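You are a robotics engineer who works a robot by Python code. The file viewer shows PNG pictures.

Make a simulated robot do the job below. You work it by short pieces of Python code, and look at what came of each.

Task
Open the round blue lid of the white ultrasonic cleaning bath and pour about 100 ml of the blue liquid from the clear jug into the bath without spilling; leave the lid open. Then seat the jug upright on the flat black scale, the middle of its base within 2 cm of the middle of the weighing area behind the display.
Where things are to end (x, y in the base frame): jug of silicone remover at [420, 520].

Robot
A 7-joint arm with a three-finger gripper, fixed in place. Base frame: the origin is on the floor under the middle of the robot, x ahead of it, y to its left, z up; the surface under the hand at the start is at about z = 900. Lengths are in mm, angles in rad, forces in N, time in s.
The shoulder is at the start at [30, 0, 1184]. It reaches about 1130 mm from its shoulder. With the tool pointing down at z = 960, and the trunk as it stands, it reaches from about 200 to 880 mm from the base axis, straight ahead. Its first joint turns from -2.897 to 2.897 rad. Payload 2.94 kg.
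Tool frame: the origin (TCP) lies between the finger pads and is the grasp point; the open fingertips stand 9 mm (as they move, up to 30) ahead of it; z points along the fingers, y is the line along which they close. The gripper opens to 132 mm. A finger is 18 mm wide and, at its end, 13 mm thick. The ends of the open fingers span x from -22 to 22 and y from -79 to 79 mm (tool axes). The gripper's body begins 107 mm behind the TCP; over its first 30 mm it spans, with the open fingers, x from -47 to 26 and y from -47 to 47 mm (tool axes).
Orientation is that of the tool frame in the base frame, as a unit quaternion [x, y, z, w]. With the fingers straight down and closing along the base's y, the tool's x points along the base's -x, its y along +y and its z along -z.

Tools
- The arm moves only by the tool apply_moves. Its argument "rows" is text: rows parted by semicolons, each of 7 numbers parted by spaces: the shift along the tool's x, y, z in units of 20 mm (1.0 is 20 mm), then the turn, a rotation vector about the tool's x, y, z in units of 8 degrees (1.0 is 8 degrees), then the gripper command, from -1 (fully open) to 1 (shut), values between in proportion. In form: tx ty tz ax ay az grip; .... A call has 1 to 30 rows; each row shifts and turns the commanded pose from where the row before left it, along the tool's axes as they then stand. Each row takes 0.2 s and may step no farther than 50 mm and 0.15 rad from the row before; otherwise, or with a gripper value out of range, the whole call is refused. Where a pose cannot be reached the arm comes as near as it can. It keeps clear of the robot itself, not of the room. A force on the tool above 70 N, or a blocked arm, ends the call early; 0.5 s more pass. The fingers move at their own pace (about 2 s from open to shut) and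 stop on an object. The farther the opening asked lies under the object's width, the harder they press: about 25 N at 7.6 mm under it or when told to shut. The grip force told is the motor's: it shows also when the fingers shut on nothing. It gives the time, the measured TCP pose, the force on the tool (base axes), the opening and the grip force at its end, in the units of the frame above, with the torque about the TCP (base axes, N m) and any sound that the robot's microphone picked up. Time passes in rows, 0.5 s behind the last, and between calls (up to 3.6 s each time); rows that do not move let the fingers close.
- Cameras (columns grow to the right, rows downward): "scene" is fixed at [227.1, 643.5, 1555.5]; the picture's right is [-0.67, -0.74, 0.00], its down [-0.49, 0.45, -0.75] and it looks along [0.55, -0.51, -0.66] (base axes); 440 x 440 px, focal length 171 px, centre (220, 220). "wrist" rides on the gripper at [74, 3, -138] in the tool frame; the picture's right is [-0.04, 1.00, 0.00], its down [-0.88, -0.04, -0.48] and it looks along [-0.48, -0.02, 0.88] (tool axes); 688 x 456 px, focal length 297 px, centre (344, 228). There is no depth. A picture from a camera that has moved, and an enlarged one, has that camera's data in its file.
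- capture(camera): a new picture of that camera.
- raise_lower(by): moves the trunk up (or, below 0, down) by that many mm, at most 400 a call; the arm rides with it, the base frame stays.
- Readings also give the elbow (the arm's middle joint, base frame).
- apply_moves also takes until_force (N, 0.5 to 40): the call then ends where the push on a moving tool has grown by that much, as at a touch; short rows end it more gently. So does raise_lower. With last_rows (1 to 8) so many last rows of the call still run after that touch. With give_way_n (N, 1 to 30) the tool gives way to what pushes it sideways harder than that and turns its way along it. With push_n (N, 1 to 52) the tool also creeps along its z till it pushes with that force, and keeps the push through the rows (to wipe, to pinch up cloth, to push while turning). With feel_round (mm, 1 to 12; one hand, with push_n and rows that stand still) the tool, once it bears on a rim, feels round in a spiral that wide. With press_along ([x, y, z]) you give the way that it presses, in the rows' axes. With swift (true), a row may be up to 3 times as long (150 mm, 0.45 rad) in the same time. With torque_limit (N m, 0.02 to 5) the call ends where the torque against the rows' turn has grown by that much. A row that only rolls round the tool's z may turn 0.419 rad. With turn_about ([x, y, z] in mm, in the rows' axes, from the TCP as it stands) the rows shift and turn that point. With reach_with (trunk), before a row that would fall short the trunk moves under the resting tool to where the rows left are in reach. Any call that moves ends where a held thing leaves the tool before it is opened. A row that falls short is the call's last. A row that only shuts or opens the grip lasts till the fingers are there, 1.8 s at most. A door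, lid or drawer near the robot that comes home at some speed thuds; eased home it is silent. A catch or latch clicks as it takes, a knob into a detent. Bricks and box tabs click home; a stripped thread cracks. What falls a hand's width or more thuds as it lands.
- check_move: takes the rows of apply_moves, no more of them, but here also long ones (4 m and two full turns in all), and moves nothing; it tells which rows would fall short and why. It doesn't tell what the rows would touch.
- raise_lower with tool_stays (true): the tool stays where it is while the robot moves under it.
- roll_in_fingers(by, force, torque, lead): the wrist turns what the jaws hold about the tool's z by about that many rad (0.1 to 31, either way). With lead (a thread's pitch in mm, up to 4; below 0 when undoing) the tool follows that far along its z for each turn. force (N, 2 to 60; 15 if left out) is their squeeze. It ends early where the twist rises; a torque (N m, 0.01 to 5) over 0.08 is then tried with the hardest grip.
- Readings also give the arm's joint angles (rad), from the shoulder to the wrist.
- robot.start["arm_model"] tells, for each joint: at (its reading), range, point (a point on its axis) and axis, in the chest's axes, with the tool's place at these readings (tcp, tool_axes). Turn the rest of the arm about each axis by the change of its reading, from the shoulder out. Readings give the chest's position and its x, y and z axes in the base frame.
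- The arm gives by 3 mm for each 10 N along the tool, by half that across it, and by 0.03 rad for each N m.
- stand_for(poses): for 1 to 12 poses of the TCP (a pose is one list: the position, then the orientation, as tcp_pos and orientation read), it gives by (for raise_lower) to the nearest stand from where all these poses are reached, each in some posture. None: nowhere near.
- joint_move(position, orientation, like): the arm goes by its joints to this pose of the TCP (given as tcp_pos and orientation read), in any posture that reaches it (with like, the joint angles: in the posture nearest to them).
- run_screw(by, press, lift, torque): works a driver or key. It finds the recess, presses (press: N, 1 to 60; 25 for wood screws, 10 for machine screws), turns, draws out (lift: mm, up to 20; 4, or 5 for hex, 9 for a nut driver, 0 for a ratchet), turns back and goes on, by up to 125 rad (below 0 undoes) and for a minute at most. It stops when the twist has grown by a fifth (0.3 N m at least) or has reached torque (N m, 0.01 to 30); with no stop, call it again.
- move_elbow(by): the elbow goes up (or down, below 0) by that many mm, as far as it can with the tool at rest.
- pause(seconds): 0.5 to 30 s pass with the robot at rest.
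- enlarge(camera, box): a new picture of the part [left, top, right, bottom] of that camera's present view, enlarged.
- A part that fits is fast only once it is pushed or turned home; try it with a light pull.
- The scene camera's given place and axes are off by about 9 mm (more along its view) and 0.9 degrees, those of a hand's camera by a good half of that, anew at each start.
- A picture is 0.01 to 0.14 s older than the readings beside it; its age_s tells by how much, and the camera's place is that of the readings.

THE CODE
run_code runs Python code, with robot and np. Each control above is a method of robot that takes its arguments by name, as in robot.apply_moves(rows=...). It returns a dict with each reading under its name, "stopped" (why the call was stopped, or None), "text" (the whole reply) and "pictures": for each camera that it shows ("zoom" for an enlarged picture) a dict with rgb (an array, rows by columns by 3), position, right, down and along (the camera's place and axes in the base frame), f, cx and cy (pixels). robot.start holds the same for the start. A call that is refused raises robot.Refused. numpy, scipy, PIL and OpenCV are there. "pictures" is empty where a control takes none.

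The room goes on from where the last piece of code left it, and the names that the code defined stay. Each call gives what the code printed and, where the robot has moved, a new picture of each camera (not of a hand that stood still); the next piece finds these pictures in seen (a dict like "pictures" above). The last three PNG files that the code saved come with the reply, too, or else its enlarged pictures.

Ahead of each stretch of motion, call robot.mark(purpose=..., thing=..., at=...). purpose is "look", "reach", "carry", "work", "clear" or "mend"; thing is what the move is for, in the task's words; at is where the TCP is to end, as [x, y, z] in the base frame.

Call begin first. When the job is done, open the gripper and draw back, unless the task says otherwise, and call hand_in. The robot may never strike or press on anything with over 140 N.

Request:
begin()

```text
The code runs in /workdir/runs/start0.
clock: 0.0
tcp_pos: [536.0, 247.0, 1394.8]
orientation: [-0.001, 1.0, -0.001, -0.001]
force: [-0.7, -0.7, -0.1]
ft_torque: [0.03, 0.0, 0.01]
grip_width: 131.9
finger_force: 0.3
joint angles: [-0.454, 0.148, 0.182, 1.187, 0.0, 1.62, 0.454]
elbow: [160.5, 63.9, 1602.2]
trunk travel left (down, up): [-248.0, 292.0]
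chest position: [4.0, 3.8, 1183.6]
chest axes: [[1.0, 0.0004, -0.0038], [-0.0004, 1.0, -0.0026], [0.0038, 0.0026, 1.0]]
at 0 s; pictures: scene, wrist
```

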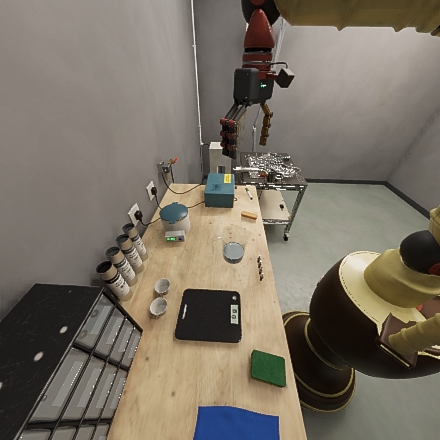

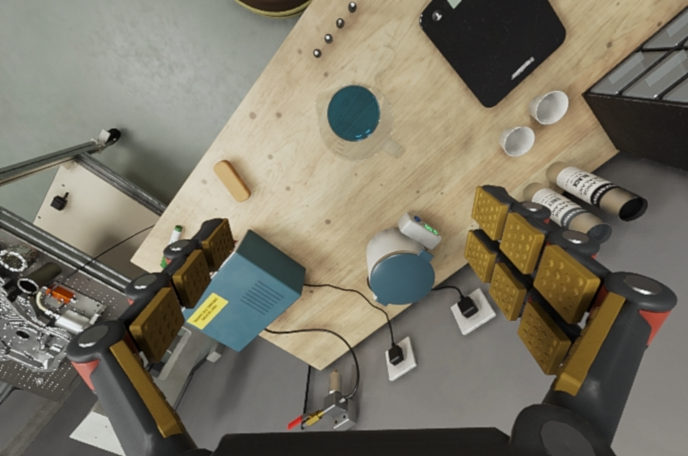

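```python
import numpy as np
from PIL import Image
print(robot.start.keys())
print(robot.start['arm_model'])
for k,p in robot.start['pictures'].items():
    print(k,{a:b for a,b in p.items() if a!='rgb'})
r=robot.enlarge(camera='scene',box=[140,185,215,260])
r=robot.enlarge(camera='scene',box=[195,205,270,280])
r=robot.enlarge(camera='scene',box=[160,270,260,370])
```

```text
dict_keys(['stopped', 'text', 'clock', 'tcp_pos', 'orientation', 'force', 'ft_torque', 'grip_width', 'finger_force', 'joint angles', 'elbow', 'trunk travel left (down, up)', 'chest position', 'chest axes', 'pictures', 'arm_model'])
{'at': [-0.45344, 0.14853, 0.18239, 1.18717, 0.00017, 1.62036, 0.45291], 'range': [[-2.86234, 2.86234], [-1.46608, 2.05949], [-0.45379, 1.65806], [0.03491, 2.56563], [-2.86234, 2.86234], [-2.00713, 2.00713], [-3.00197, 3.00197]], 'point': [[26.1, -2.6, -176.8], [25.4, -3.1, 1.2], [54.3, 10.8, 222.5], [154.2, 59.4, 420.9], [270.6, 116.1, 470.0], [522.6, 238.8, 486.1], [523.0, 239.1, 416.1]], 'axis': [[0.0038, 0.0026, -1.0], [-0.438, 0.899, 0.0006], [-0.438, 0.899, 0.0006], [-0.438, 0.899, 0.0006], [0.8975, 0.4373, 0.0574], [-0.438, 0.899, 0.0008], [0.0066, 0.0041, -1.0]], 'slides': [False, False, False, False, False, False, False], 'tcp': [524.3, 239.9, 218.1], 'tool_axes': [[-1.0, -0.0004, -0.0066], [-0.0004, 1.0, 0.0041], [0.0066, 0.0041, -1.0]]}
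scene {'position': array([ 227.1,  643.5, 1555.5]), 'right': array([-0.674 , -0.7387,  0.    ]), 'down': array([-0.4887,  0.4459, -0.7499]), 'along': array([ 0.5539, -0.5054, -0.6616]), 'f': 170.8, 'cx': 220.0, 'cy': 220.0, 'age_s': 0.103}
wrist {'position': array([ 460.2,  250.5, 1532.3]), 'right': array([ 4.290e-02,  9.991e-01, -6.000e-04]), 'down': array([ 0.8791, -0.0374,  0.4752]), 'along': array([ 0.4747, -0.0209, -0.8799]), 'f': 296.6, 'cx': 344.0, 'cy': 228.0, 'age_s': 0.03}
at 0 s; pictures: 002_zoom.png, 003_zoom.png, 004_zoom.png
```

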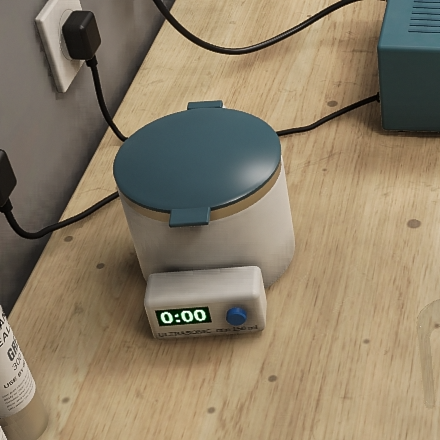

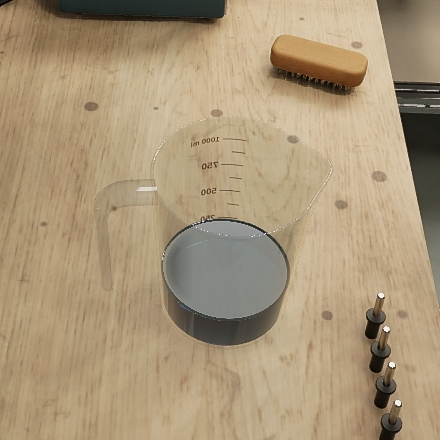

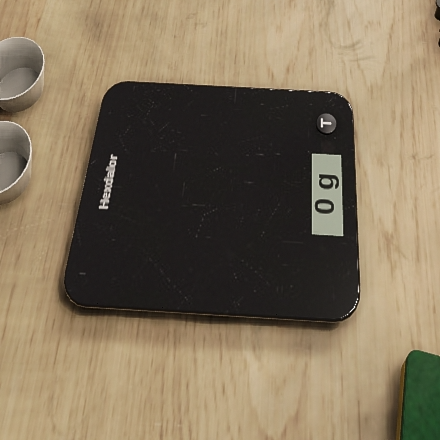

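```python
wb=robot.enlarge(camera='wrist',box=[345,200,460,315])['pictures']['zoom']
wj=robot.enlarge(camera='wrist',box=[300,65,415,180])['pictures']['zoom']
ws=robot.enlarge(camera='wrist',box=[410,0,580,120])['pictures']['zoom']
for p in (wb,wj,ws): print(p['rgb'].shape,{a:b for a,b in p.items() if a!='rgb'})
```

```text
(456, 688, 3) {'position': array([ 460.2,  250.5, 1532.3]), 'right': array([ 4.290e-02,  9.991e-01, -6.000e-04]), 'down': array([ 0.8791, -0.0374,  0.4752]), 'along': array([ 0.4747, -0.0209, -0.8799]), 'f': 1176.0, 'cx': 112.0, 'cy': 111.0, 'age_s': 0.03}
(456, 688, 3) {'position': array([ 460.2,  250.5, 1532.3]), 'right': array([ 4.290e-02,  9.991e-01, -6.000e-04]), 'down': array([ 0.8791, -0.0374,  0.4752]), 'along': array([ 0.4747, -0.0209, -0.8799]), 'f': 1176.0, 'cx': 290.5, 'cy': 646.3, 'age_s': 0.03}
(456, 688, 3) {'position': array([ 460.2,  250.5, 1532.3]), 'right': array([ 4.290e-02,  9.991e-01, -6.000e-04]), 'down': array([ 0.8791, -0.0374,  0.4752]), 'along': array([ 0.4747, -0.0209, -0.8799]), 'f': 1127.0, 'cx': -229.8, 'cy': 866.4, 'age_s': 0.03}
at 0 s; pictures: 005_zoom.png, 006_zoom.png, 007_zoom.png
```

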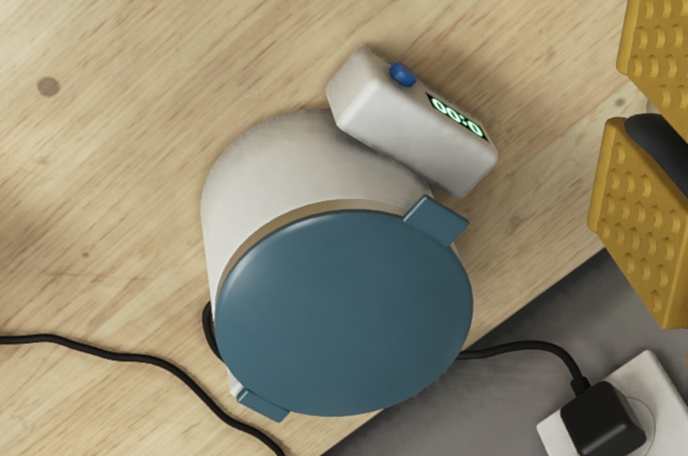

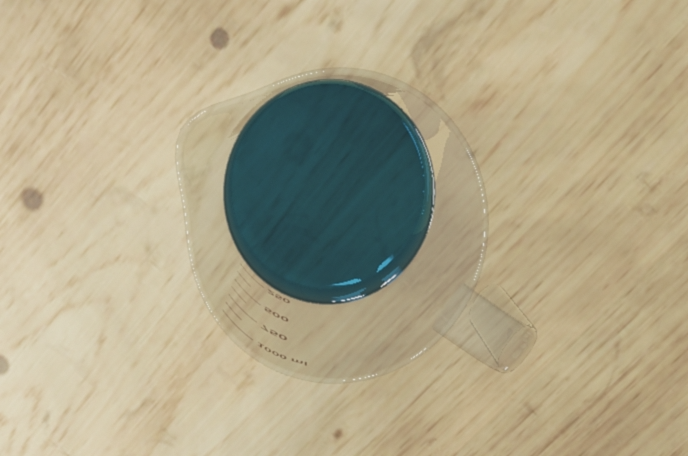

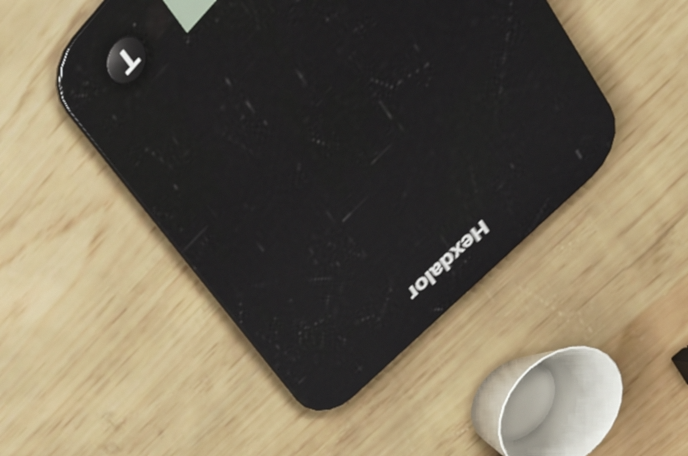

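```python
from scipy.spatial.transform import Rotation as Rot
from scipy.optimize import least_squares
np.set_printoptions(precision=3,suppress=True,linewidth=160)
sb=robot.enlarge(camera='scene',box=[140,185,215,260])['pictures']['zoom']
sj=robot.enlarge(camera='scene',box=[195,205,270,280])['pictures']['zoom']
ss=robot.enlarge(camera='scene',box=[160,270,260,370])['pictures']['zoom']
S0=robot.start['pictures']['scene'];W0=robot.start['pictures']['wrist']
def ray(p,u,v):
    d=np.array(p['along'])+np.array(p['right'])*(u-p['cx'])/p['f']+np.array(p['down'])*(v-p['cy'])/p['f']
    return np.array(p['position'],float),d/np.linalg.norm(d)
def onz(p,u,v,z):
    o,d=ray(p,u,v);return o+d*(z-o[2])/d[2]
def proj(p,X):
    X=np.asarray(X,float)-p['position']
    return np.stack([p['cx']+p['f']*(X@p['right'])/(X@p['along']),p['cy']+p['f']*(X@p['down'])/(X@p['along'])],-1)
def tri(*obs):
    A=np.zeros((3,3));b=np.zeros(3);rs=[]
    for p,u,v in obs:
        o,d=ray(p,u,v);M=np.eye(3)-np.outer(d,d);A+=M;b+=M@o;rs.append((o,M))
    X=np.linalg.solve(A,b)
    return X,[round(float(np.linalg.norm(M@(X-o))),1) for o,M in rs]
print('tab corner A',tri((sb,208,222),(wb,424,196)))
print('tab corner B',tri((sb,170,224),(wb,468,222)))
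print('tab root A',tri((sb,209,207),(wb,404,220)))
print('tab root B',tri((sb,172,209),(wb,448,246)))
print('hinge A',tri((sb,222,101),(wb,237,401)))
print('hinge B',tri((sb,189,103),(wb,279,422)))
print('button',tri((sb,237,317),(wb,403,73)))
print('spout',tri((sj,333,166),(wj,180,128)))
print('knot',tri((sj,378,177),(wj,32,199)))
print('knot',tri((sj,327,315),(wj,219,38)))
print('T',tri((ss,326,123),(ws,126,62)))
print('logo H',tri((ss,104,207),(ws,483,226)))
print('display corner',tri((ss,312,154),(ws,188,32)))
print('handle',tri((sj,98,200),(wj,522,355)))
```

```text
tab corner A (array([ 798.31 ,  399.35 , 1017.641]), [3.4, 3.4])
tab corner B (array([ 814.76 ,  423.431, 1019.027]), [3.5, 3.5])
tab root A (array([ 812.11 ,  389.8  , 1018.765]), [3.4, 3.4])
tab root B (array([ 828.434,  413.795, 1020.309]), [3.2, 3.2])
hinge A (array([ 933.329,  303.061, 1017.724]), [2.8, 2.8])
hinge B (array([ 949.838,  327.515, 1018.439]), [2.9, 2.9])
button (array([769.859, 404.954, 933.276]), [4.0, 4.0])
spout (array([ 501.278,  208.649, 1043.213]), [4.4, 4.4])
knot (array([524.879, 124.409, 957.51 ]), [7.2, 7.2])
knot (array([474.83 , 218.786, 903.167]), [5.8, 5.8])
T (array([395.349, 413.136, 925.666]), [5.2, 5.2])
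logo H (array([465.333, 586.403, 926.779]), [4.8, 4.8])
display corner (array([385.66 , 439.289, 925.049]), [5.3, 5.3])
handle (array([ 597.819,  346.1  , 1029.744]), [4.4, 4.4])
at 0 s; pictures: 008_zoom.png, 009_zoom.png, 010_zoom.png
```

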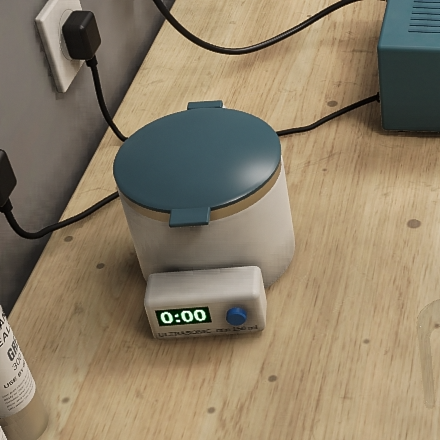

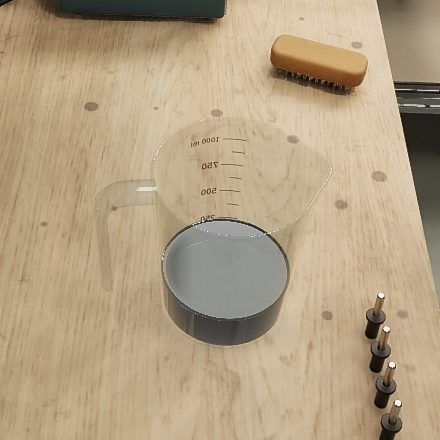

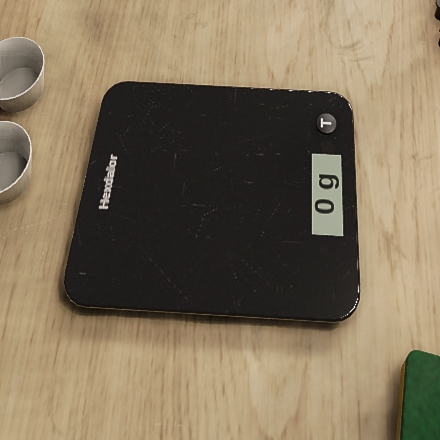

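```python
import cv2
def mosaic(cam,box,sc=4):
    # sharp composite made of enlargements
    base=robot.capture(camera=cam)['pictures'][cam]
    H,W=base['rgb'].shape[:2]
    l,t,r_,b=box
    out=np.zeros((int((b-t)*sc),int((r_-l)*sc),3),np.uint8)
    P=dict(base);P['f']=base['f']*sc;P['cx']=(base['cx']-l)*sc;P['cy']=(base['cy']-t)*sc
    tw,th=W//sc,H//sc
    for y in range(t,b,th):
        for x in range(l,r_,tw):
            x0=min(x,W-tw);y0=min(y,H-th)
            z=robot.enlarge(camera=cam,box=[x0,y0,x0+tw,y0+th])['pictures']['zoom']
            k=P['f']/z['f']
            M=np.array([[k,0,P['cx']-k*z['cx']+0.5*(k-1)],[0,k,P['cy']-k*z['cy']+0.5*(k-1)]])
            w=cv2.warpAffine(z['rgb'],M,out.shape[1::-1],flags=cv2.INTER_LINEAR,borderMode=cv2.BORDER_REPLICATE)
            m=cv2.warpAffine(np.ones(z['rgb'].shape[:2],np.uint8),M,out.shape[1::-1],flags=cv2.INTER_NEAREST)>0
            out[m]=w[m]
    P['rgb']=out
    return P
SM=mosaic('scene',[110,60,330,390],4)
WM=mosaic('wrist',[0,0,688,456],4)
def ortho(p,z,x0=250,x1=1100,y0=-100,y1=800,s=1.0):
    xs=np.arange(x1,x0,-s);ys=np.arange(y1,y0,-s)
    X,Y=np.meshgrid(xs,ys,indexing='ij')
    uv=proj(p,np.stack([X,Y,np.full_like(X,z)],-1)).astype(np.float32)-0.5
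    return cv2.remap(p['rgb'],uv[...,0],uv[...,1],cv2.INTER_LINEAR)
a=ortho(SM,900);b=ortho(WM,900)
Image.fromarray(np.hstack([a,b])).save('ortho.png')
Image.fromarray(SM['rgb']).save('SM.png')
```

```text
at 0 s; pictures: ortho.png, SM.png
```

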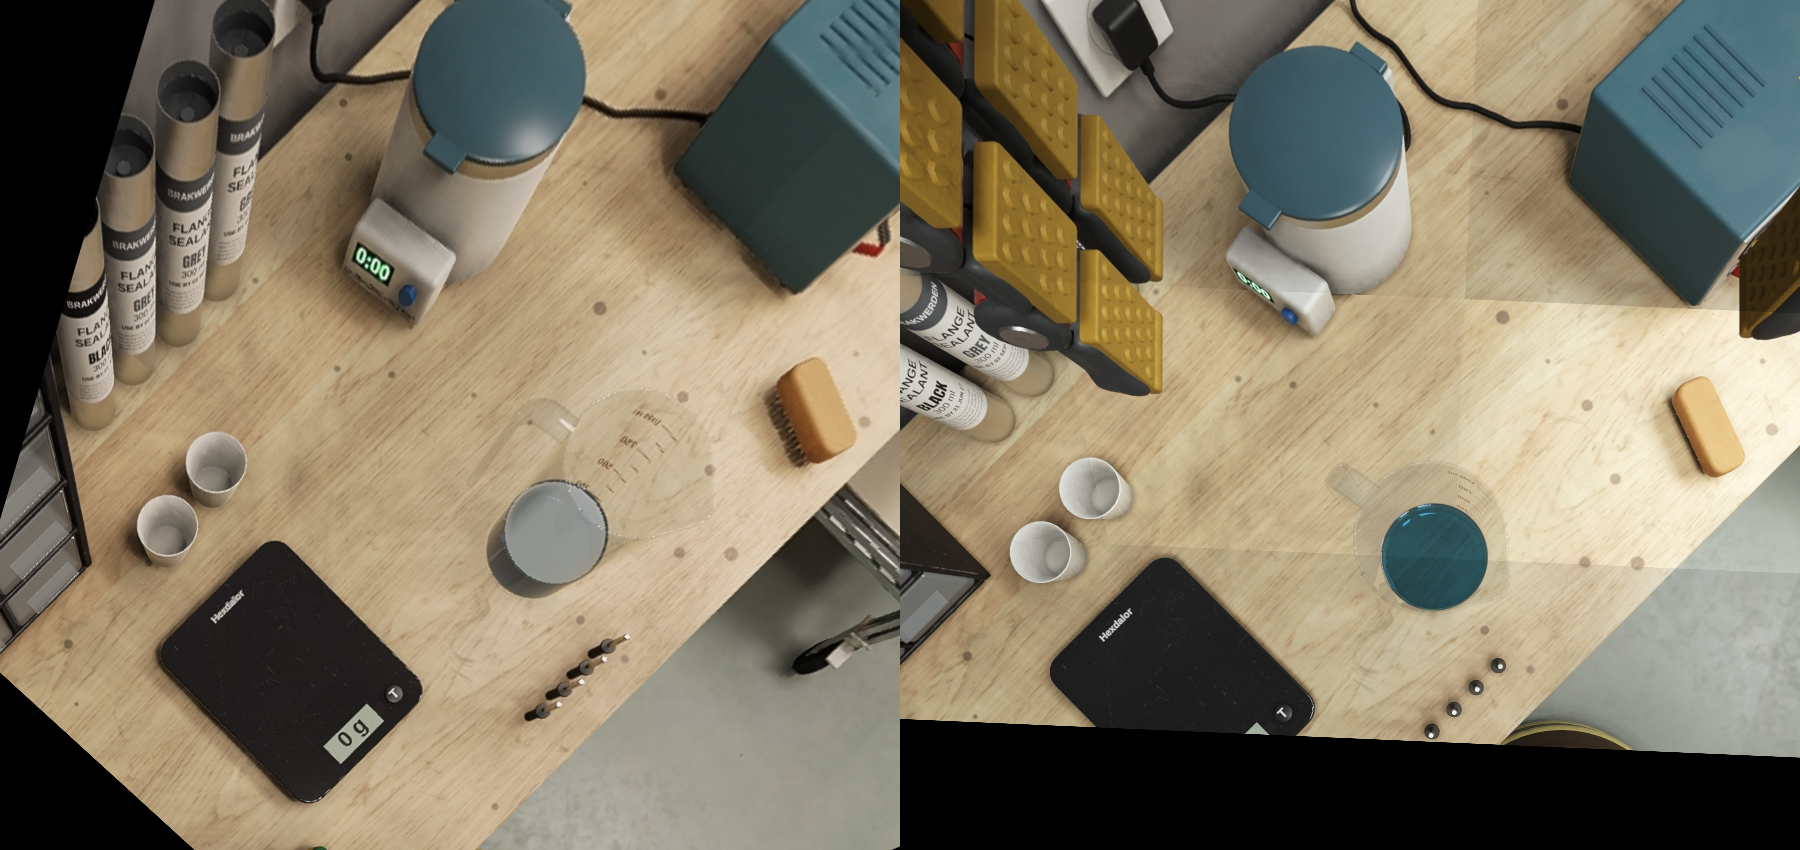

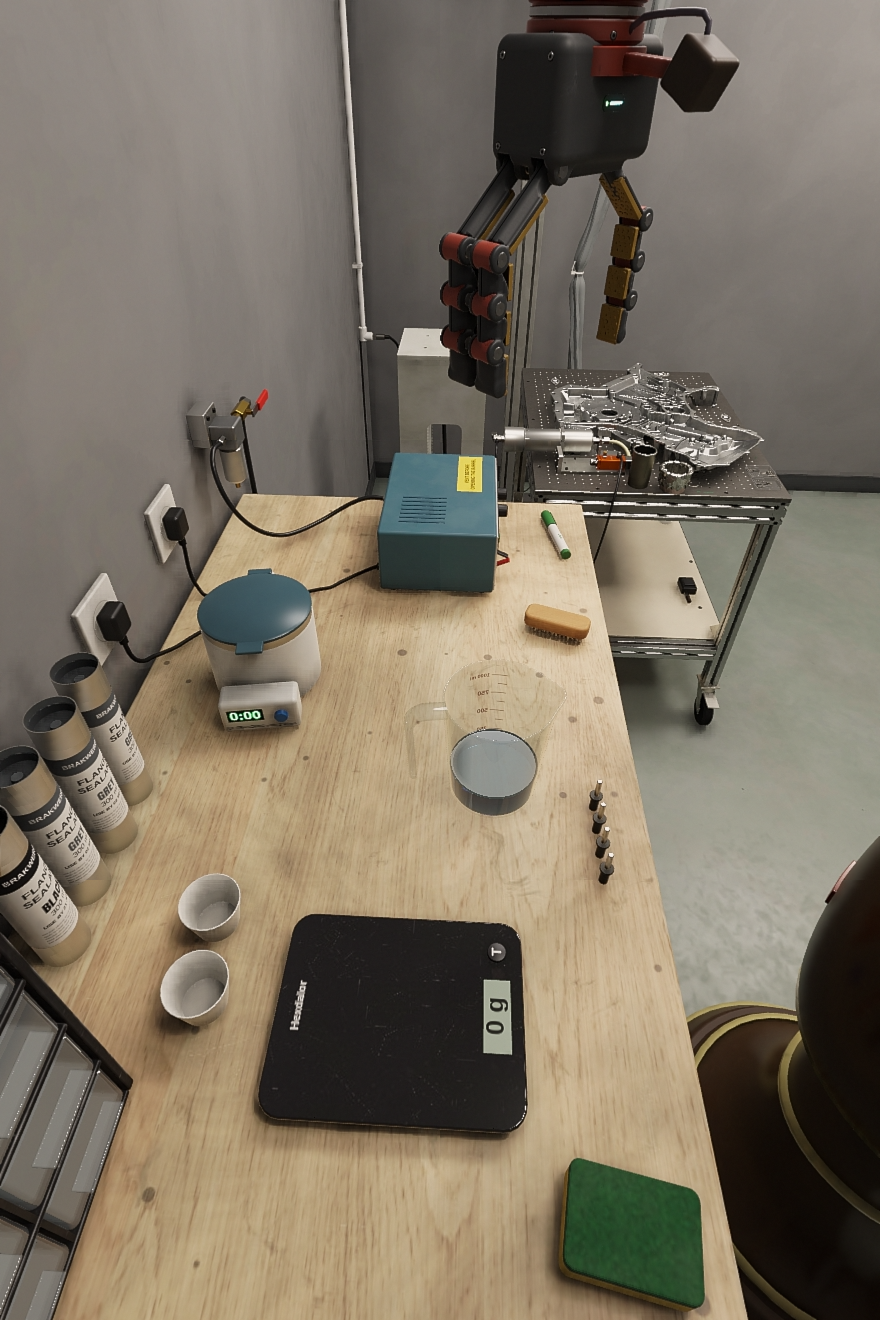

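```python
def hp(im):
    g=np.log(cv2.cvtColor(im,cv2.COLOR_RGB2GRAY).astype(np.float32)+5)
    return cv2.GaussianBlur(g,(0,0),1.2)-cv2.GaussianBlur(g,(0,0),6)
def o2w(c,r_): return np.array([1100-r_,800-c,900.])
kn=[(599,308),(683,397),(679,552),(731,554),(580,620),(68,644),(391,374),(337,369),(660,94),(625,659),(645,353),(479,395),(864,423)]
A_,B_=hp(a),hp(b)
def match(A_,B_,c,r_,dc,dr,h=12,s=8):
    T=A_[r_-h:r_+h+1,c-h:c+h+1];I=B_[r_+dr-h-s:r_+dr+h+s+1,c+dc-h-s:c+dc+h+s+1]
    R=cv2.matchTemplate(I,T,cv2.TM_CCOEFF_NORMED);_,m,_,(x,y)=cv2.minMaxLoc(R)
    fx=fy=0
    if 0<x<2*s and 0<y<2*s:
        fx=0.5*(R[y,x-1]-R[y,x+1])/(R[y,x-1]-2*R[y,x]+R[y,x+1]);fy=0.5*(R[y-1,x]-R[y+1,x])/(R[y-1,x]-2*R[y,x]+R[y+1,x])
    return c+dc+x-s+fx,r_+dr+y-s+fy,m
OBS={}  # name -> list of (camtype, picture, u, v)
for i,(c,r_) in enumerate(kn):
    c2,r2,m=match(A_,B_,c,r_,3,10)
    print(i,c,r_,round(c2-c,1),round(r2-r_,1),round(m,2))
    if m>0.6: OBS['k%d'%i]=[('s',SM,*proj(SM,o2w(c,r_))),('w',WM,*proj(WM,o2w(c2,r2)))]
AM=robot.start['arm_model']
def FK(q,cp=None,ca=None,all=False):
    cp=np.array(robot.start['chest position']) if cp is None else np.array(cp)
    ca=np.array(robot.start['chest axes']).T if ca is None else np.array(ca).T
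    R=np.eye(3);t=np.zeros(3);pts=[]
    for i in range(7):
        p=np.array(AM['point'][i]);ax=np.array(AM['axis'][i]);ax/=np.linalg.norm(ax)
        pts.append(cp+ca@(R@p+t))
        Ri=Rot.from_rotvec(ax*(q[i]-AM['at'][i])).as_matrix()
        t=R@(p-Ri@p)+t;R=R@Ri
    P=cp+ca@(R@np.array(AM['tcp'])+t);RR=ca@R@np.array(AM['tool_axes']).T
    return (P,RR,np.array(pts)) if all else (P,RR)
print(FK(robot.start['joint angles'],all=True))
fs=robot.enlarge(camera='scene',box=[205,95,280,170])['pictures']['zoom']
fw1=robot.enlarge(camera='wrist',box=[440,170,612,284])['pictures']['zoom']
fw2=robot.enlarge(camera='wrist',box=[120,200,292,314])['pictures']['zoom']
```

```text
0 599 308 2.8 9.0 0.99
1 683 397 4.3 8.5 0.97
2 679 552 5.2 9.8 0.97
3 731 554 6.2 9.6 0.95
4 580 620 4.4 10.4 0.98
5 68 644 -1.0 12.1 1.0
6 391 374 1.3 10.2 0.99
7 337 369 1.0 10.5 0.98
8 660 94 1.7 10.1 0.95
9 625 659 5.1 10.6 0.7
10 645 353 3.6 8.7 0.97
11 479 395 2.0 9.7 0.99
12 864 423 7.2 7.7 0.93
(array([ 528.934,  244.724, 1399.653]), array([[-1.   , -0.   ,  0.004],
       [-0.   ,  1.   ,  0.002],
       [-0.004,  0.002, -1.   ]]), array([[  29.429,    0.751, 1006.708],
       [  29.406,    0.713, 1184.712],
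       [  59.028,   15.165, 1405.883],
       [ 159.471,   64.298, 1603.88 ],
       [ 275.956,  121.214, 1652.532],
       [ 527.884,  244.191, 1667.661],
       [ 528.114,  244.343, 1597.659]]))
at 0 s; pictures: 035_zoom.png, 036_zoom.png, 037_zoom.png
```

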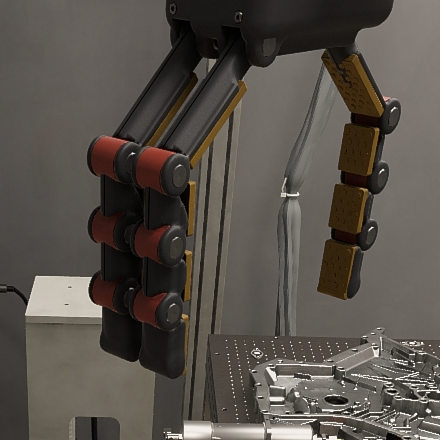

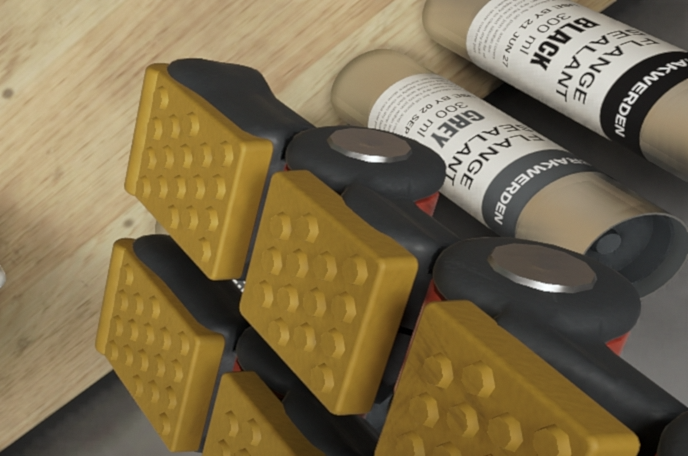

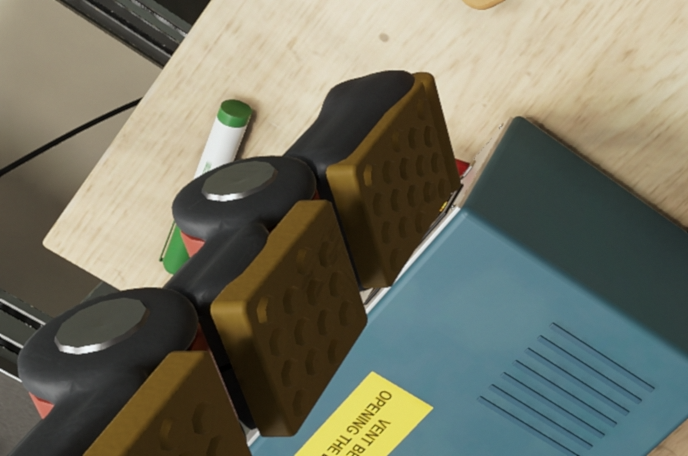

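```python
def pose(r): return np.array(r['tcp_pos'],float),Rot.from_quat(r['orientation']).as_matrix()
P0,R0=pose(robot.start)
KNOWN=[('w',fw1,145,67,P0+R0@[22,66,9]),('w',fw1,124,188,P0+R0@[4,66,9]),('w',fw1,112,243,P0+R0@[-4,66,9]),('w',fw1,95,347,P0+R0@[-22,66,9]),
('w',fw2,433,75,P0+R0@[9,-66,9]),('w',fw2,461,186,P0+R0@[-9,-66,9]),
('s',fs,318,290,P0+R0@[-9,-66,9]),('s',fs,345,299,P0+R0@[9,-66,9]),('s',fs,185,368,P0+R0@[22,66,9])]
for k in KNOWN: print(k[0],k[2:4],proj(k[1],k[4]))
for n,(s_,w_) in dict(tabA=((sb,208,222),(wb,424,196)),tabB=((sb,170,224),(wb,468,222)),rootA=((sb,209,207),(wb,404,220)),rootB=((sb,172,209),(wb,448,246)),hA=((sb,222,101),(wb,237,401)),hB=((sb,189,103),(wb,279,422)),T=((ss,326,123),(ws,126,62)),disp=((ss,312,154),(ws,188,32))).items():
    OBS[n]=[('s',*s_),('w',*w_)]
def corr(p,x):
    R=np.stack([p['right'],p['down'],p['along']],1);R2=R@Rot.from_rotvec(x[3:6]).as_matrix()
    q=dict(p);q['position']=p['position']+R@x[:3];q['right'],q['down'],q['along']=R2.T;return q
def perp(p,u,v,X):
    d=(X-p['position'])@p['along'];return (proj(p,X)-[u,v])*d/p['f']
def BA(zsig=3,z0=900):
    names=list(OBS);X0=np.array([tri(*[o[1:] for o in OBS[n]])[0] for n in names])
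    def res(x):
        c={'s':x[:6],'w':x[6:12]};zt=x[12];X=x[13:].reshape(-1,3)
        r=[x[:3]/[5,5,8],x[3:6]/0.01,x[6:9]/[3,3,4.5],x[9:12]/0.006,[(zt-z0)/zsig]]
        for n,Xi in zip(names,X):
            for t,p,u,v in OBS[n]: r.append(perp(corr(p,c[t]),u,v,Xi)/0.6)
            if n[0]=='k': r.append([(Xi[2]-zt)/0.2])
        for t,p,u,v,Xk in KNOWN: r.append(perp(corr(p,c[t]),u,v,Xk)/1.2)
        return np.concatenate(r)
    s=least_squares(res,np.r_[np.zeros(12),900,X0.ravel()],x_scale='jac',loss='soft_l1')
    return s.x[:6],s.x[6:12],s.x[12],dict(zip(names,s.x[13:].reshape(-1,3))),s
cs,cw,zt,PT,s=BA()
print(cs,cw,zt,s.cost)
for n in PT:
    if n[0]!='k':print(n,PT[n])
CS=lambda p:corr(p,cs)
CW=lambda p:corr(p,cw)
def fitcirc(obs,z0):
    def res(x): return np.array([np.linalg.norm(onz(p,u,v,x[2])[:2]-x[:2])-x[3] for p,pts in obs for u,v in pts])
    c=np.mean([onz(obs[0][0],u,v,z0) for u,v in obs[0][1]],0)
    s=least_squares(res,[c[0],c[1],z0,50]);return s.x,np.abs(s.fun).max()
print('liquid',fitcirc([(CS(sj),[(163,265),(226,219),(289,268),(227,319)]),(CW(wj),[(224,190),(330,79),(435,190),(332,303)])],935))
print('rim',fitcirc([(CS(sj),[(152,170),(166,141),(205,119),(235,116),(165,205),(200,229),(245,237),(280,229)]),(CW(wj),[(330,68),(430,97),(478,170),(487,225),(470,295),(420,354),(350,381),(270,370),(208,310)])],1040))
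print('lid',fitcirc([(CS(sb),[(113,167),(282,155),(140,200),(250,197),(150,118),(240,113)]),(CW(wb),[(215,322),(473,305),(340,210),(335,416),(250,245),(440,378)])],1015))
print('spout',tri((CS(sj),333,166),(CW(wj),180,128)))
print('handle',tri((CS(sj),96,200),(CW(wj),522,355)))
```

```text
w (145, 67) [117.732  39.661]
w (124, 188) [ 97.055 165.799]
w (112, 243) [ 88.553 217.666]
w (95, 347) [ 70.784 326.062]
w (433, 75) [408.896  52.53 ]
w (461, 186) [439.007 165.447]
s (318, 290) [332.4   283.172]
s (345, 299) [360.957 291.536]
s (185, 368) [204.455 366.877]
[ 5.969  0.934 -7.19  -0.001  0.005 -0.008] [-3.426 -3.674  0.61  -0.004  0.001 -0.   ] 900.7078805991983 5.578033854466792
tabA [ 794.661  395.245 1015.508]
tabB [ 811.443  419.482 1016.476]
rootA [ 808.395  385.696 1016.804]
rootB [ 824.99   409.839 1017.99 ]
hA [ 928.634  299.183 1017.236]
hB [ 945.536  323.656 1017.5  ]
T [389.919 408.151 920.387]
disp [380.118 434.55  919.302]
liquid (array([536.978, 262.424, 940.245,  49.336]), np.float64(0.5431336557721949))
rim (array([ 537.209,  261.984, 1045.113,   59.037]), np.float64(1.14448368937731))
lid (array([ 871.908,  357.405, 1016.911,   71.707]), np.float64(5.315318467853203))
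spout (array([ 496.313,  203.613, 1043.245]), [0.1, 0.1])
handle (array([ 594.25 ,  341.763, 1027.294]), [1.4, 1.4])
at 0 s; pictures: none, as the robot has not moved
```

```python
D=np.radians
UP=np.array([0,0,1.])
def hd(a): return np.array([np.cos(D(a)),np.sin(D(a)),0])
LO,HI=np.array(AM['range']).T
def IK(P,R,q0,dz=0,w=0.02):
    cp=np.array(robot.start['chest position'])+[0,0,dz];q0=np.clip(np.array(q0,float),LO+1e-3,HI-1e-3)
    def res(q):
        p,r=FK(q,cp);return np.r_[(p-P)/100,Rot.from_matrix(r@R.T).as_rotvec()*3,w*(q-q0)]
    s=least_squares(res,q0,bounds=(LO,HI));return s.x,np.linalg.norm(s.fun[:6])*100
LH=-35.6;HNG=np.array([932.,315,1012]);RT=159
def lidpose(th,a,b,ins,gap=0,g=30,side=1):
    f=hd(LH);h=hd(LH+90)
    e1=np.cos(D(th))*f-np.sin(D(th))*UP;n=np.sin(D(th))*f+np.cos(D(th))*UP
    m=np.cos(D(b))*e1+np.sin(D(b))*h
    z=np.cos(D(a))*m-np.sin(D(a))*n
    y=-(np.cos(D(a))*n+np.sin(D(a))*m)
    C=HNG-(RT-ins)*e1-gap*n
    P=C-y*g/2-z*29.5
    y=y*side
    return P,np.stack([np.cross(y,z),y,z],1)
def sideR(head,pitch):
    z=np.cos(D(pitch))*hd(head)-np.sin(D(pitch))*UP;x=np.sin(D(pitch))*hd(head)+np.cos(D(pitch))*UP
    return np.stack([x,np.cross(z,x),z],1)
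JC=np.array([537.1,262.2,900.7]);JH=-125.
BC=np.array([874,356.5,1010.])
def jugR(head,tilt): return Rot.from_euler('ZY',[head,tilt],degrees=True).as_matrix()
Pg=JC+[0,0,65];Rg=sideR(-20,22)
RJ0=jugR(JH,0);gP=RJ0.T@(Pg-JC);gR=RJ0.T@Rg
LIP=np.array([71.4,0,143.])
def fromlip(L,head,tilt):
    RJ=jugR(head,tilt);return L+RJ@(gP-LIP),RJ@gR
def frombase(B,head,tilt=0):
    RJ=jugR(head,tilt);return B+RJ@gP,RJ@gR
qs=np.array(robot.start['joint angles'])
for side in (1,-1):
  for flip in (1,-1):
    seq=[('pre',lidpose(0,25,15,-50,side=side)),('l0',lidpose(0,25,15,10,side=side)),('l30',lidpose(30,5,22,15,side=side)),('l60',lidpose(60,-15,28,20,side=side)),('l90',lidpose(90,-33,32,22,side=side)),('l110',lidpose(110,-42,35,22,side=side)),
     ('mid',(np.array([650,400,1150]),sideR(-10,45))),('pregrasp',(Pg-Rg[:,2]*100,Rg)),('grasp',(Pg,Rg)),('carry',frombase(np.array([620,340,950]),-80)),('p0',fromlip(BC-hd(-30)*60+[0,0,110],-30,0)),('p75',fromlip(BC-hd(-30)*25+[0,0,30],-30,75)),('place',frombase(np.array([420,520,920]),-50))]
    best=None
    for s5 in (-1.3,1.3):
        for s7 in (-2,0,2):
            q,e=IK(*seq[0][1],[-0.8,0.4,0.4,1.2,s5,1.2*flip,s7])
            if q[5]*flip>0 and (best is None or e+np.abs(q-qs).sum()<best[0]): best=(e+np.abs(q-qs).sum(),q)
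    q=best[1];print('side',side,'flip',flip)
    for n,(P,R) in seq:
        q,e=IK(P,R,q);print('  ',n,P.round(),q.round(2),round(e,1),FK(q,all=True)[2][[3,5]].round().tolist())
```

```text
side 1 flip 1
   pre [ 743.  444. 1038.] [-0.83  0.81  0.33  1.16 -1.46  1.01  0.61] 0.0 [[288.0, 282.0, 1395.0], [516.0, 529.0, 1151.0]]
   l0 [ 792.  409. 1038.] [-0.74  0.84  0.31  1.13 -1.5   0.95  0.58] 0.0 [[314.0, 263.0, 1388.0], [564.0, 494.0, 1151.0]]
   l30 [ 813.  387. 1112.] [-0.65  0.65  0.29  1.25 -1.4   0.67  0.52] 0.0 [[302.0, 206.0, 1460.0], [590.0, 424.0, 1256.0]]
   l60 [ 860.  348. 1161.] [-0.51  0.64  0.19  1.24 -1.09  0.47  0.35] 0.0 [[314.0, 162.0, 1484.0], [647.0, 351.0, 1324.0]]
   l90 [ 919.  303. 1177.] [-0.39  0.79  0.06  1.04 -0.45  0.54 -0.08] 0.0 [[357.0, 136.0, 1458.0], [731.0, 291.0, 1368.0]]
   l110 [ 960.  272. 1168.] [-0.31  1.01 -0.05  0.75 -0.11  0.8  -0.26] 0.0 [[407.0, 120.0, 1399.0], [802.0, 245.0, 1383.0]]
   mid [ 650  400 1150] [-0.78  0.45  0.13  1.62 -1.05  0.73 -1.44] 0.0 [[210.0, 181.0, 1550.0], [463.0, 433.0, 1340.0]]
   pregrasp [ 450.  294. 1003.] [-1.11  0.33  0.61  1.94 -1.58  1.17 -0.27] 0.0 [[153.0, 251.0, 1493.0], [216.0, 379.0, 1104.0]]
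   grasp [537. 262. 966.] [-0.9   0.43  0.64  1.85 -1.8   1.13 -0.24] 0.0 [[221.0, 243.0, 1459.0], [304.0, 347.0, 1066.0]]
   carry [ 620.  340. 1015.] [-0.58 -0.36  1.66  1.18 -2.86  0.53 -0.19] 3.0 [[152.0, 81.0, 1415.0], [393.0, 238.0, 1116.0]]
   p0 [ 760.  422. 1042.] [-0.27  0.45  1.4   0.17 -1.74 -0.95 -1.86] 0.1 [[320.0, 80.0, 1285.0], [696.0, 182.0, 1143.0]]
   p75 [ 771.  416. 1089.] [-0.21  0.8   1.07  0.24 -1.3  -1.4  -0.93] 0.0 [[383.0, 75.0, 1232.0], [749.0, 151.0, 1053.0]]
   place [420. 520. 985.] [-0.87 -0.36  1.66  1.28 -0.19 -0.62 -3.  ] 11.6 [[124.0, 114.0, 1414.0], [288.0, 310.0, 1088.0]]
side 1 flip -1
   pre [ 743.  444. 1038.] [-0.83  0.85  0.23  1.23  1.67 -1.01 -2.52] 0.0 [[290.0, 284.0, 1399.0], [516.0, 529.0, 1151.0]]
   l0 [ 792.  409. 1038.] [-0.74  0.88  0.22  1.19  1.63 -0.95 -2.55] 0.0 [[316.0, 265.0, 1392.0], [564.0, 494.0, 1151.0]]
   l30 [ 813.  387. 1112.] [-0.65  0.7   0.19  1.31  1.72 -0.67 -2.6 ] 0.0 [[304.0, 208.0, 1464.0], [590.0, 424.0, 1256.0]]
   l60 [ 860.  348. 1161.] [-0.51  0.68  0.1   1.29  2.04 -0.46 -2.78] 0.0 [[315.0, 163.0, 1487.0], [647.0, 351.0, 1324.0]]
   l90 [ 919.  303. 1177.] [-0.41  0.89 -0.18  1.25  2.49 -0.48 -3.  ] 20.5 [[350.0, 141.0, 1470.0], [715.0, 300.0, 1353.0]]
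   l110 [ 960.  272. 1168.] [-0.36  0.98 -0.18  1.08  2.69 -0.59 -3.  ] 55.8 [[379.0, 134.0, 1437.0], [758.0, 278.0, 1353.0]]
   mid [ 650  400 1150] [-0.55  0.5  -0.18  2.12  0.43 -0.19 -3.  ] 149.7 [[214.0, 115.0, 1580.0], [469.0, 272.0, 1293.0]]
   pregrasp [ 450.  294. 1003.] [-1.11  0.84 -0.18  2.49  1.36 -1.24 -3.  ] 51.8 [[178.0, 302.0, 1486.0], [195.0, 337.0, 1073.0]]
   grasp [537. 262. 966.] [-0.89  0.93 -0.18  2.41  1.14 -1.23 -3.  ] 47.8 [[257.0, 282.0, 1455.0], [281.0, 311.0, 1041.0]]
   carry [ 620.  340. 1015.] [-0.5   0.88 -0.45  2.49 -0.03 -0.96 -3.  ] 39.5 [[296.0, 148.0, 1512.0], [409.0, 211.0, 1118.0]]
   p0 [ 760.  422. 1042.] [-0.27  1.16 -0.45  1.7  -1.46 -0.94 -2.33] 0.1 [[397.0, 101.0, 1418.0], [696.0, 182.0, 1142.0]]
   p75 [ 771.  416. 1089.] [-0.21  1.35 -0.39  1.44 -1.27 -1.48 -1.2 ] 0.0 [[445.0, 88.0, 1328.0], [749.0, 151.0, 1053.0]]
   place [420. 520. 985.] [-0.86  0.93 -0.45  2.55 -0.18 -1.05 -3.  ] 33.9 [[238.0, 242.0, 1498.0], [296.0, 310.0, 1093.0]]
side -1 flip 1
   pre [ 743.  444. 1038.] [-0.83  0.85  0.25  1.22 -1.47  1.01 -2.52] 0.0 [[290.0, 284.0, 1399.0], [516.0, 529.0, 1151.0]]
   l0 [ 792.  409. 1038.] [-0.74  0.87  0.24  1.18 -1.51  0.95 -2.55] 0.0 [[316.0, 265.0, 1391.0], [564.0, 494.0, 1151.0]]
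   l30 [ 813.  387. 1112.] [-0.65  0.69  0.21  1.3  -1.42  0.67 -2.6 ] 0.0 [[303.0, 207.0, 1464.0], [590.0, 424.0, 1256.0]]
   l60 [ 860.  348. 1161.] [-0.51  0.68  0.12  1.28 -1.1   0.46 -2.78] 0.0 [[315.0, 163.0, 1486.0], [647.0, 351.0, 1324.0]]
   l90 [ 919.  303. 1177.] [-0.41  0.89 -0.18  1.25 -0.65  0.48 -3.  ] 20.5 [[350.0, 141.0, 1470.0], [715.0, 300.0, 1353.0]]
   l110 [ 960.  272. 1168.] [-0.36  0.98 -0.18  1.08 -0.45  0.59 -3.  ] 55.9 [[379.0, 134.0, 1437.0], [759.0, 278.0, 1354.0]]
   mid [ 650  400 1150] [-0.78  0.48  0.08  1.65 -1.06  0.73 -1.43] 0.1 [[211.0, 181.0, 1551.0], [463.0, 433.0, 1340.0]]
   pregrasp [ 450.  294. 1003.] [-1.11  0.37  0.55  1.98 -1.58  1.17 -0.26] 0.0 [[156.0, 256.0, 1495.0], [216.0, 379.0, 1104.0]]
   grasp [537. 262. 966.] [-0.9   0.47  0.57  1.89 -1.8   1.13 -0.22] 0.0 [[225.0, 248.0, 1461.0], [304.0, 347.0, 1066.0]]
   carry [ 620.  340. 1015.] [-0.58 -0.36  1.66  1.18 -2.86  0.53 -0.19] 3.0 [[152.0, 81.0, 1415.0], [393.0, 238.0, 1116.0]]
   p0 [ 760.  422. 1042.] [-0.27  0.45  1.4   0.17 -1.74 -0.95 -1.86] 0.1 [[320.0, 80.0, 1285.0], [696.0, 182.0, 1143.0]]
   p75 [ 771.  416. 1089.] [-0.21  0.8   1.07  0.24 -1.3  -1.4  -0.93] 0.0 [[383.0, 75.0, 1232.0], [749.0, 151.0, 1053.0]]
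   place [420. 520. 985.] [-0.87 -0.36  1.66  1.28 -0.19 -0.62 -3.  ] 11.6 [[124.0, 114.0, 1414.0], [288.0, 310.0, 1088.0]]
side -1 flip -1
   pre [ 743.  444. 1038.] [-0.83  0.82  0.3   1.18  1.67 -1.01  0.62] 0.0 [[289.0, 283.0, 1396.0], [516.0, 529.0, 1151.0]]
   l0 [ 792.  409. 1038.] [-0.74  0.85  0.29  1.14  1.64 -0.95  0.58] 0.0 [[314.0, 264.0, 1389.0], [564.0, 494.0, 1151.0]]
   l30 [ 813.  387. 1112.] [-0.65  0.66  0.26  1.26  1.73 -0.67  0.53] 0.0 [[302.0, 207.0, 1461.0], [590.0, 424.0, 1256.0]]
   l60 [ 860.  348. 1161.] [-0.51  0.65  0.17  1.25  2.05 -0.47  0.35] 0.0 [[314.0, 162.0, 1485.0], [647.0, 351.0, 1324.0]]
   l90 [ 919.  303. 1177.] [-0.39  0.8   0.04  1.05  2.69 -0.54 -0.08] 0.0 [[357.0, 136.0, 1459.0], [731.0, 291.0, 1367.0]]
   l110 [ 960.  272. 1168.] [-0.34  1.03 -0.18  0.92  2.86 -0.72 -0.11] 27.4 [[395.0, 130.0, 1415.0], [784.0, 267.0, 1373.0]]
   mid [ 650  400 1150] [-0.78  0.39  0.25  1.55  2.1  -0.73  1.69] 0.1 [[208.0, 179.0, 1546.0], [463.0, 433.0, 1340.0]]
   pregrasp [ 450.  294. 1003.] [-1.11  0.25  0.75  1.86  1.58 -1.17  2.83] 0.0 [[147.0, 238.0, 1488.0], [216.0, 379.0, 1104.0]]
   grasp [537. 262. 966.] [-0.9   0.35  0.78  1.76  1.36 -1.12  2.87] 0.0 [[213.0, 232.0, 1454.0], [304.0, 347.0, 1066.0]]
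   carry [ 620.  340. 1015.] [-0.57 -0.27  1.52  1.29  0.23 -0.59  3.  ] 0.3 [[168.0, 90.0, 1431.0], [395.0, 235.0, 1115.0]]
   p0 [ 760.  422. 1042.] [-0.38  0.95 -0.18  1.95 -0.69 -0.93  3.  ] 149.3 [[370.0, 138.0, 1447.0], [564.0, 216.0, 1089.0]]
   p75 [ 771.  416. 1089.] [-0.21  1.31 -0.31  1.4   1.87  1.48  1.94] 0.1 [[447.0, 88.0, 1329.0], [750.0, 151.0, 1053.0]]
   place [420. 520. 985.] [-0.85 -0.36  1.66  1.28  2.86  0.62  0.19] 19.2 [[127.0, 111.0, 1414.0], [297.0, 305.0, 1089.0]]
at 0 s; pictures: none, as the robot has not moved
```

```python
from scipy.spatial.transform import Slerp, RotationSpline
from scipy.interpolate import CubicSpline, PchipInterpolator
def G(w): return float(np.clip(1-2*w/132,-1,1))
def mkrows(start,poses,grips):
    P,R=start;out=[]
    if np.isscalar(grips): grips=[grips]*len(poses)
    for (P2,R2),g in zip(poses,grips):
        t=R.T@(P2-P)/20;a_=Rot.from_matrix(R.T@R2).as_rotvec()/D(8)
        out.append(' '.join('%.4f'%v for v in [*t,*a_,g]));P,R=P2,R2
    return '; '.join(out)
def ease(n,ramp=3):
    v=np.minimum(np.minimum((np.arange(n)+0.7)/ramp,(n-np.arange(n)-0.4)/ramp),1);return np.cumsum(v)/v.sum()
def path(keys,step=40,ang=0.12,ramp=3):
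    Ps=np.array([k[0] for k in keys],float);Rs=Rot.from_matrix(np.array([k[1] for k in keys]))
    d=np.maximum(np.linalg.norm(np.diff(Ps,axis=0),axis=1)/step,(Rs[:-1].inv()*Rs[1:]).magnitude()/ang)
    t=np.r_[0,np.cumsum(d)];fp=PchipInterpolator(t,Ps);fr=Slerp(t,Rs)
    tt=np.linspace(0,t[-1],400);pp=fp(tt);rr=fr(tt)
    s=np.r_[0,np.cumsum(np.maximum(np.linalg.norm(np.diff(pp,axis=0),axis=1)/step,(rr[:-1].inv()*rr[1:]).magnitude()/ang))]
    n=1
    while np.diff(np.r_[0,ease(n,ramp)]).max()*s[-1]>1: n+=1
    u=np.clip(np.interp(ease(n,ramp)*s[-1],s,tt),0,t[-1])
    return [(fp(x),fr(x).as_matrix()) for x in u]
CMD=(P0,R0);LOG=[]
def show(r):
    print({k:r.get(k) for k in ('stopped','clock','tcp_pos','force','ft_torque','grip_width','finger_force','joint angles','elbow')})
def run(poses,grips,quiet=False,**kw):
    global CMD,last
    r=robot.apply_moves(rows=mkrows(CMD,poses,grips),**kw);last=r;LOG.append(r)
    P,R=pose(r)
    if not quiet:
        print(r['text']);print('err',P-poses[-1][0],np.degrees(Rot.from_matrix(R@poses[-1][1].T).as_rotvec()))
    CMD=poses[-1] if not r['stopped'] else (P,R)
    return r
pre=lidpose(0,25,15,-40,gap=8)
ps=path([CMD,pre])
print(len(ps),robot.check_move(rows=mkrows(CMD,ps,G(30)))['text'])
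robot.mark(purpose='reach',thing='round blue lid of the ultrasonic cleaning bath',at=lidpose(0,25,15,10,gap=8)[0].round().tolist())
r=run(ps,G(30))
```

```text
17 every row is in reach
clock: 4.7
tcp_pos: [750.2, 437.5, 1033.8]
orientation: [-0.478, 0.695, -0.442, 0.306]
force: [0.2, 0.0, -0.3]
ft_torque: [0.0, -0.01, 0.01]
grip_width: 29.6
finger_force: 0.1
joint angles: [-0.815, 0.712, 0.518, 1.047, -1.463, 1.002, 0.599]
elbow: [284.7, 270.2, 1385.2]
joints allow a turn about the tool's z of: [2.618, -3.665]
trunk travel left (down, up): [-248.0, 292.0]
chest position: [5.1, 5.7, 1182.8]
chest axes: [[1.0, 0.0, -0.0048], [0.0, 1.0, -0.0049], [0.0048, 0.0049, 1.0]]
err [-0.9   -0.519  3.738] [ 0.142 -0.076 -0.26 ]
at 5 s; pictures: scene, wrist
```

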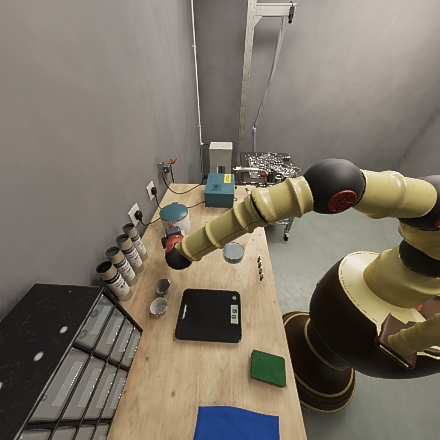

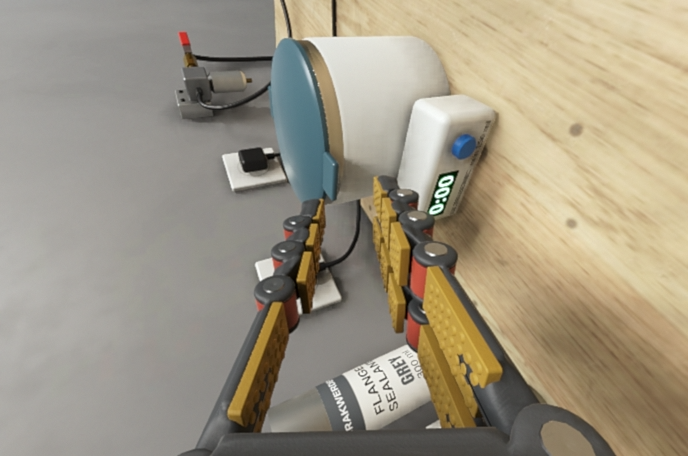

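```python
r1=last;W1=seen['wrist']
w1t=robot.enlarge(camera='wrist',box=[255,120,427,234])['pictures']['zoom']
w1b=robot.enlarge(camera='wrist',box=[240,20,584,248])['pictures']['zoom']
s1=robot.enlarge(camera='scene',box=[140,185,215,260])['pictures']['zoom']
for n in ('tabA','tabB','rootA','rootB'): print(n,proj(CW(w1t),PT[n]))
for n in ('k6','k7'): print(n,proj(CW(W1),PT[n]))
P,R=pose(last)
for t in ([22,14.8,29.5],[4,14.8,29.5],[9,-14.8,29.5],[-9,-14.8,29.5]): print(t,proj(CW(w1t),P+R@t),proj(CS(s1),P+R@t))
```

```text
tabA [319.542 155.395]
tabB [308.724 303.475]
rootA [274.106 112.179]
rootB [266.771 256.582]
k6 [579.839 123.325]
k7 [577.037 218.427]
[22, 14.8, 29.5] [469.363 216.796] [216.025 259.025]
[4, 14.8, 29.5] [469.095 331.858] [192.781 264.783]
[9, -14.8, 29.5] [270.641 309.182] [190.573 227.594]
[-9, -14.8, 29.5] [279.606 415.745] [166.774 233.24 ]
at 5 s; pictures: 041_zoom.png, 042_zoom.png, 043_zoom.png
```

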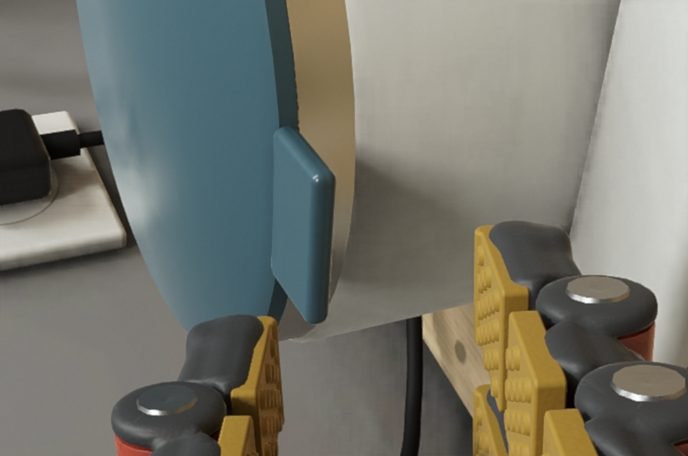

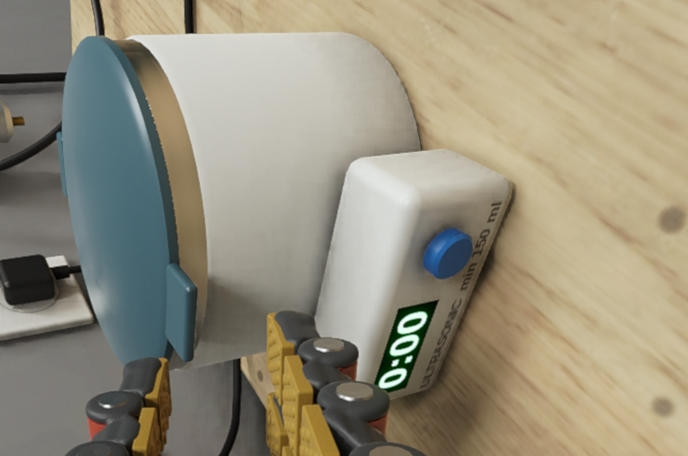

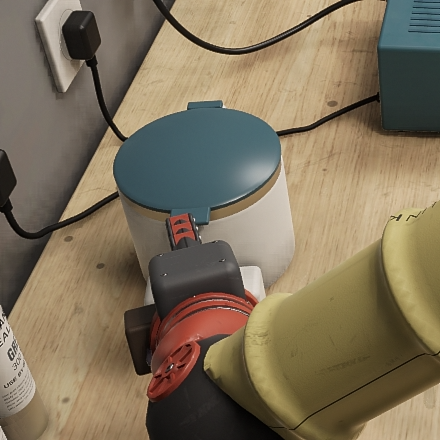

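```python
OBS['k6'].append(('w',w1b,672,219));OBS['k7'].append(('w',w1b,663,407))
for n,uv in dict(tabA=(319,176),tabB=(310,320),rootA=(277,130),rootB=(272,268)).items(): OBS[n].append(('w',w1t,*uv))
OBS['hA'].append(('w',w1b,58,133));OBS['hB'].append(('w',w1b,63,191))
KNOWN+= [('w',w1t,474,229,P+R@[22,14.8,29.5]),('w',w1t,277,320,P+R@[9,-14.8,29.5])]
cs,cw,zt,PT,s=BA()
print(cs,cw,zt,s.cost)
for n in PT:
    if n[0]!='k':print(n,PT[n])
print('lid',fitcirc([(CS(sb),[(113,167),(282,155),(150,118),(240,113)]),(CW(wb),[(215,322),(473,305),(335,416),(440,378)]),(CW(w1b),[(97,36),(143,130),(163,220)])],1015))
print('steel lower edge',fitcirc([(CS(sb),[(150,218),(240,213),(275,187)]),(CW(wb),[(335,200),(260,228),(222,275)]),(CW(w1b),[(140,42),(186,130),(205,220),(204,310)])],1005))
print(pre[0]-P, R.T@(pre[0]-P))
```

```text
[  6.87    1.89  -10.357  -0.      0.001  -0.008] [-4.329 -4.735 -0.507 -0.008  0.005 -0.   ] 899.1857641554674 10.88821377341013
tabA [ 796.887  397.856 1015.266]
tabB [ 813.956  422.268 1015.942]
rootA [ 811.067  388.166 1016.024]
rootB [ 828.221  412.35  1016.628]
hA [ 932.491  301.589 1016.523]
hB [ 949.303  326.296 1017.037]
T [390.36  409.99  918.332]
disp [380.453 436.502 917.241]
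lid (array([ 876.573,  360.464, 1016.53 ,   71.461]), np.float64(4.456760483658371))
steel lower edge (array([ 874.18 ,  360.399, 1001.286,   69.581]), np.float64(1.5503528513075082))
[ 0.9    0.519 -3.738] [-0.795  3.113  2.175]
at 5 s; pictures: none, as the robot has not moved
```

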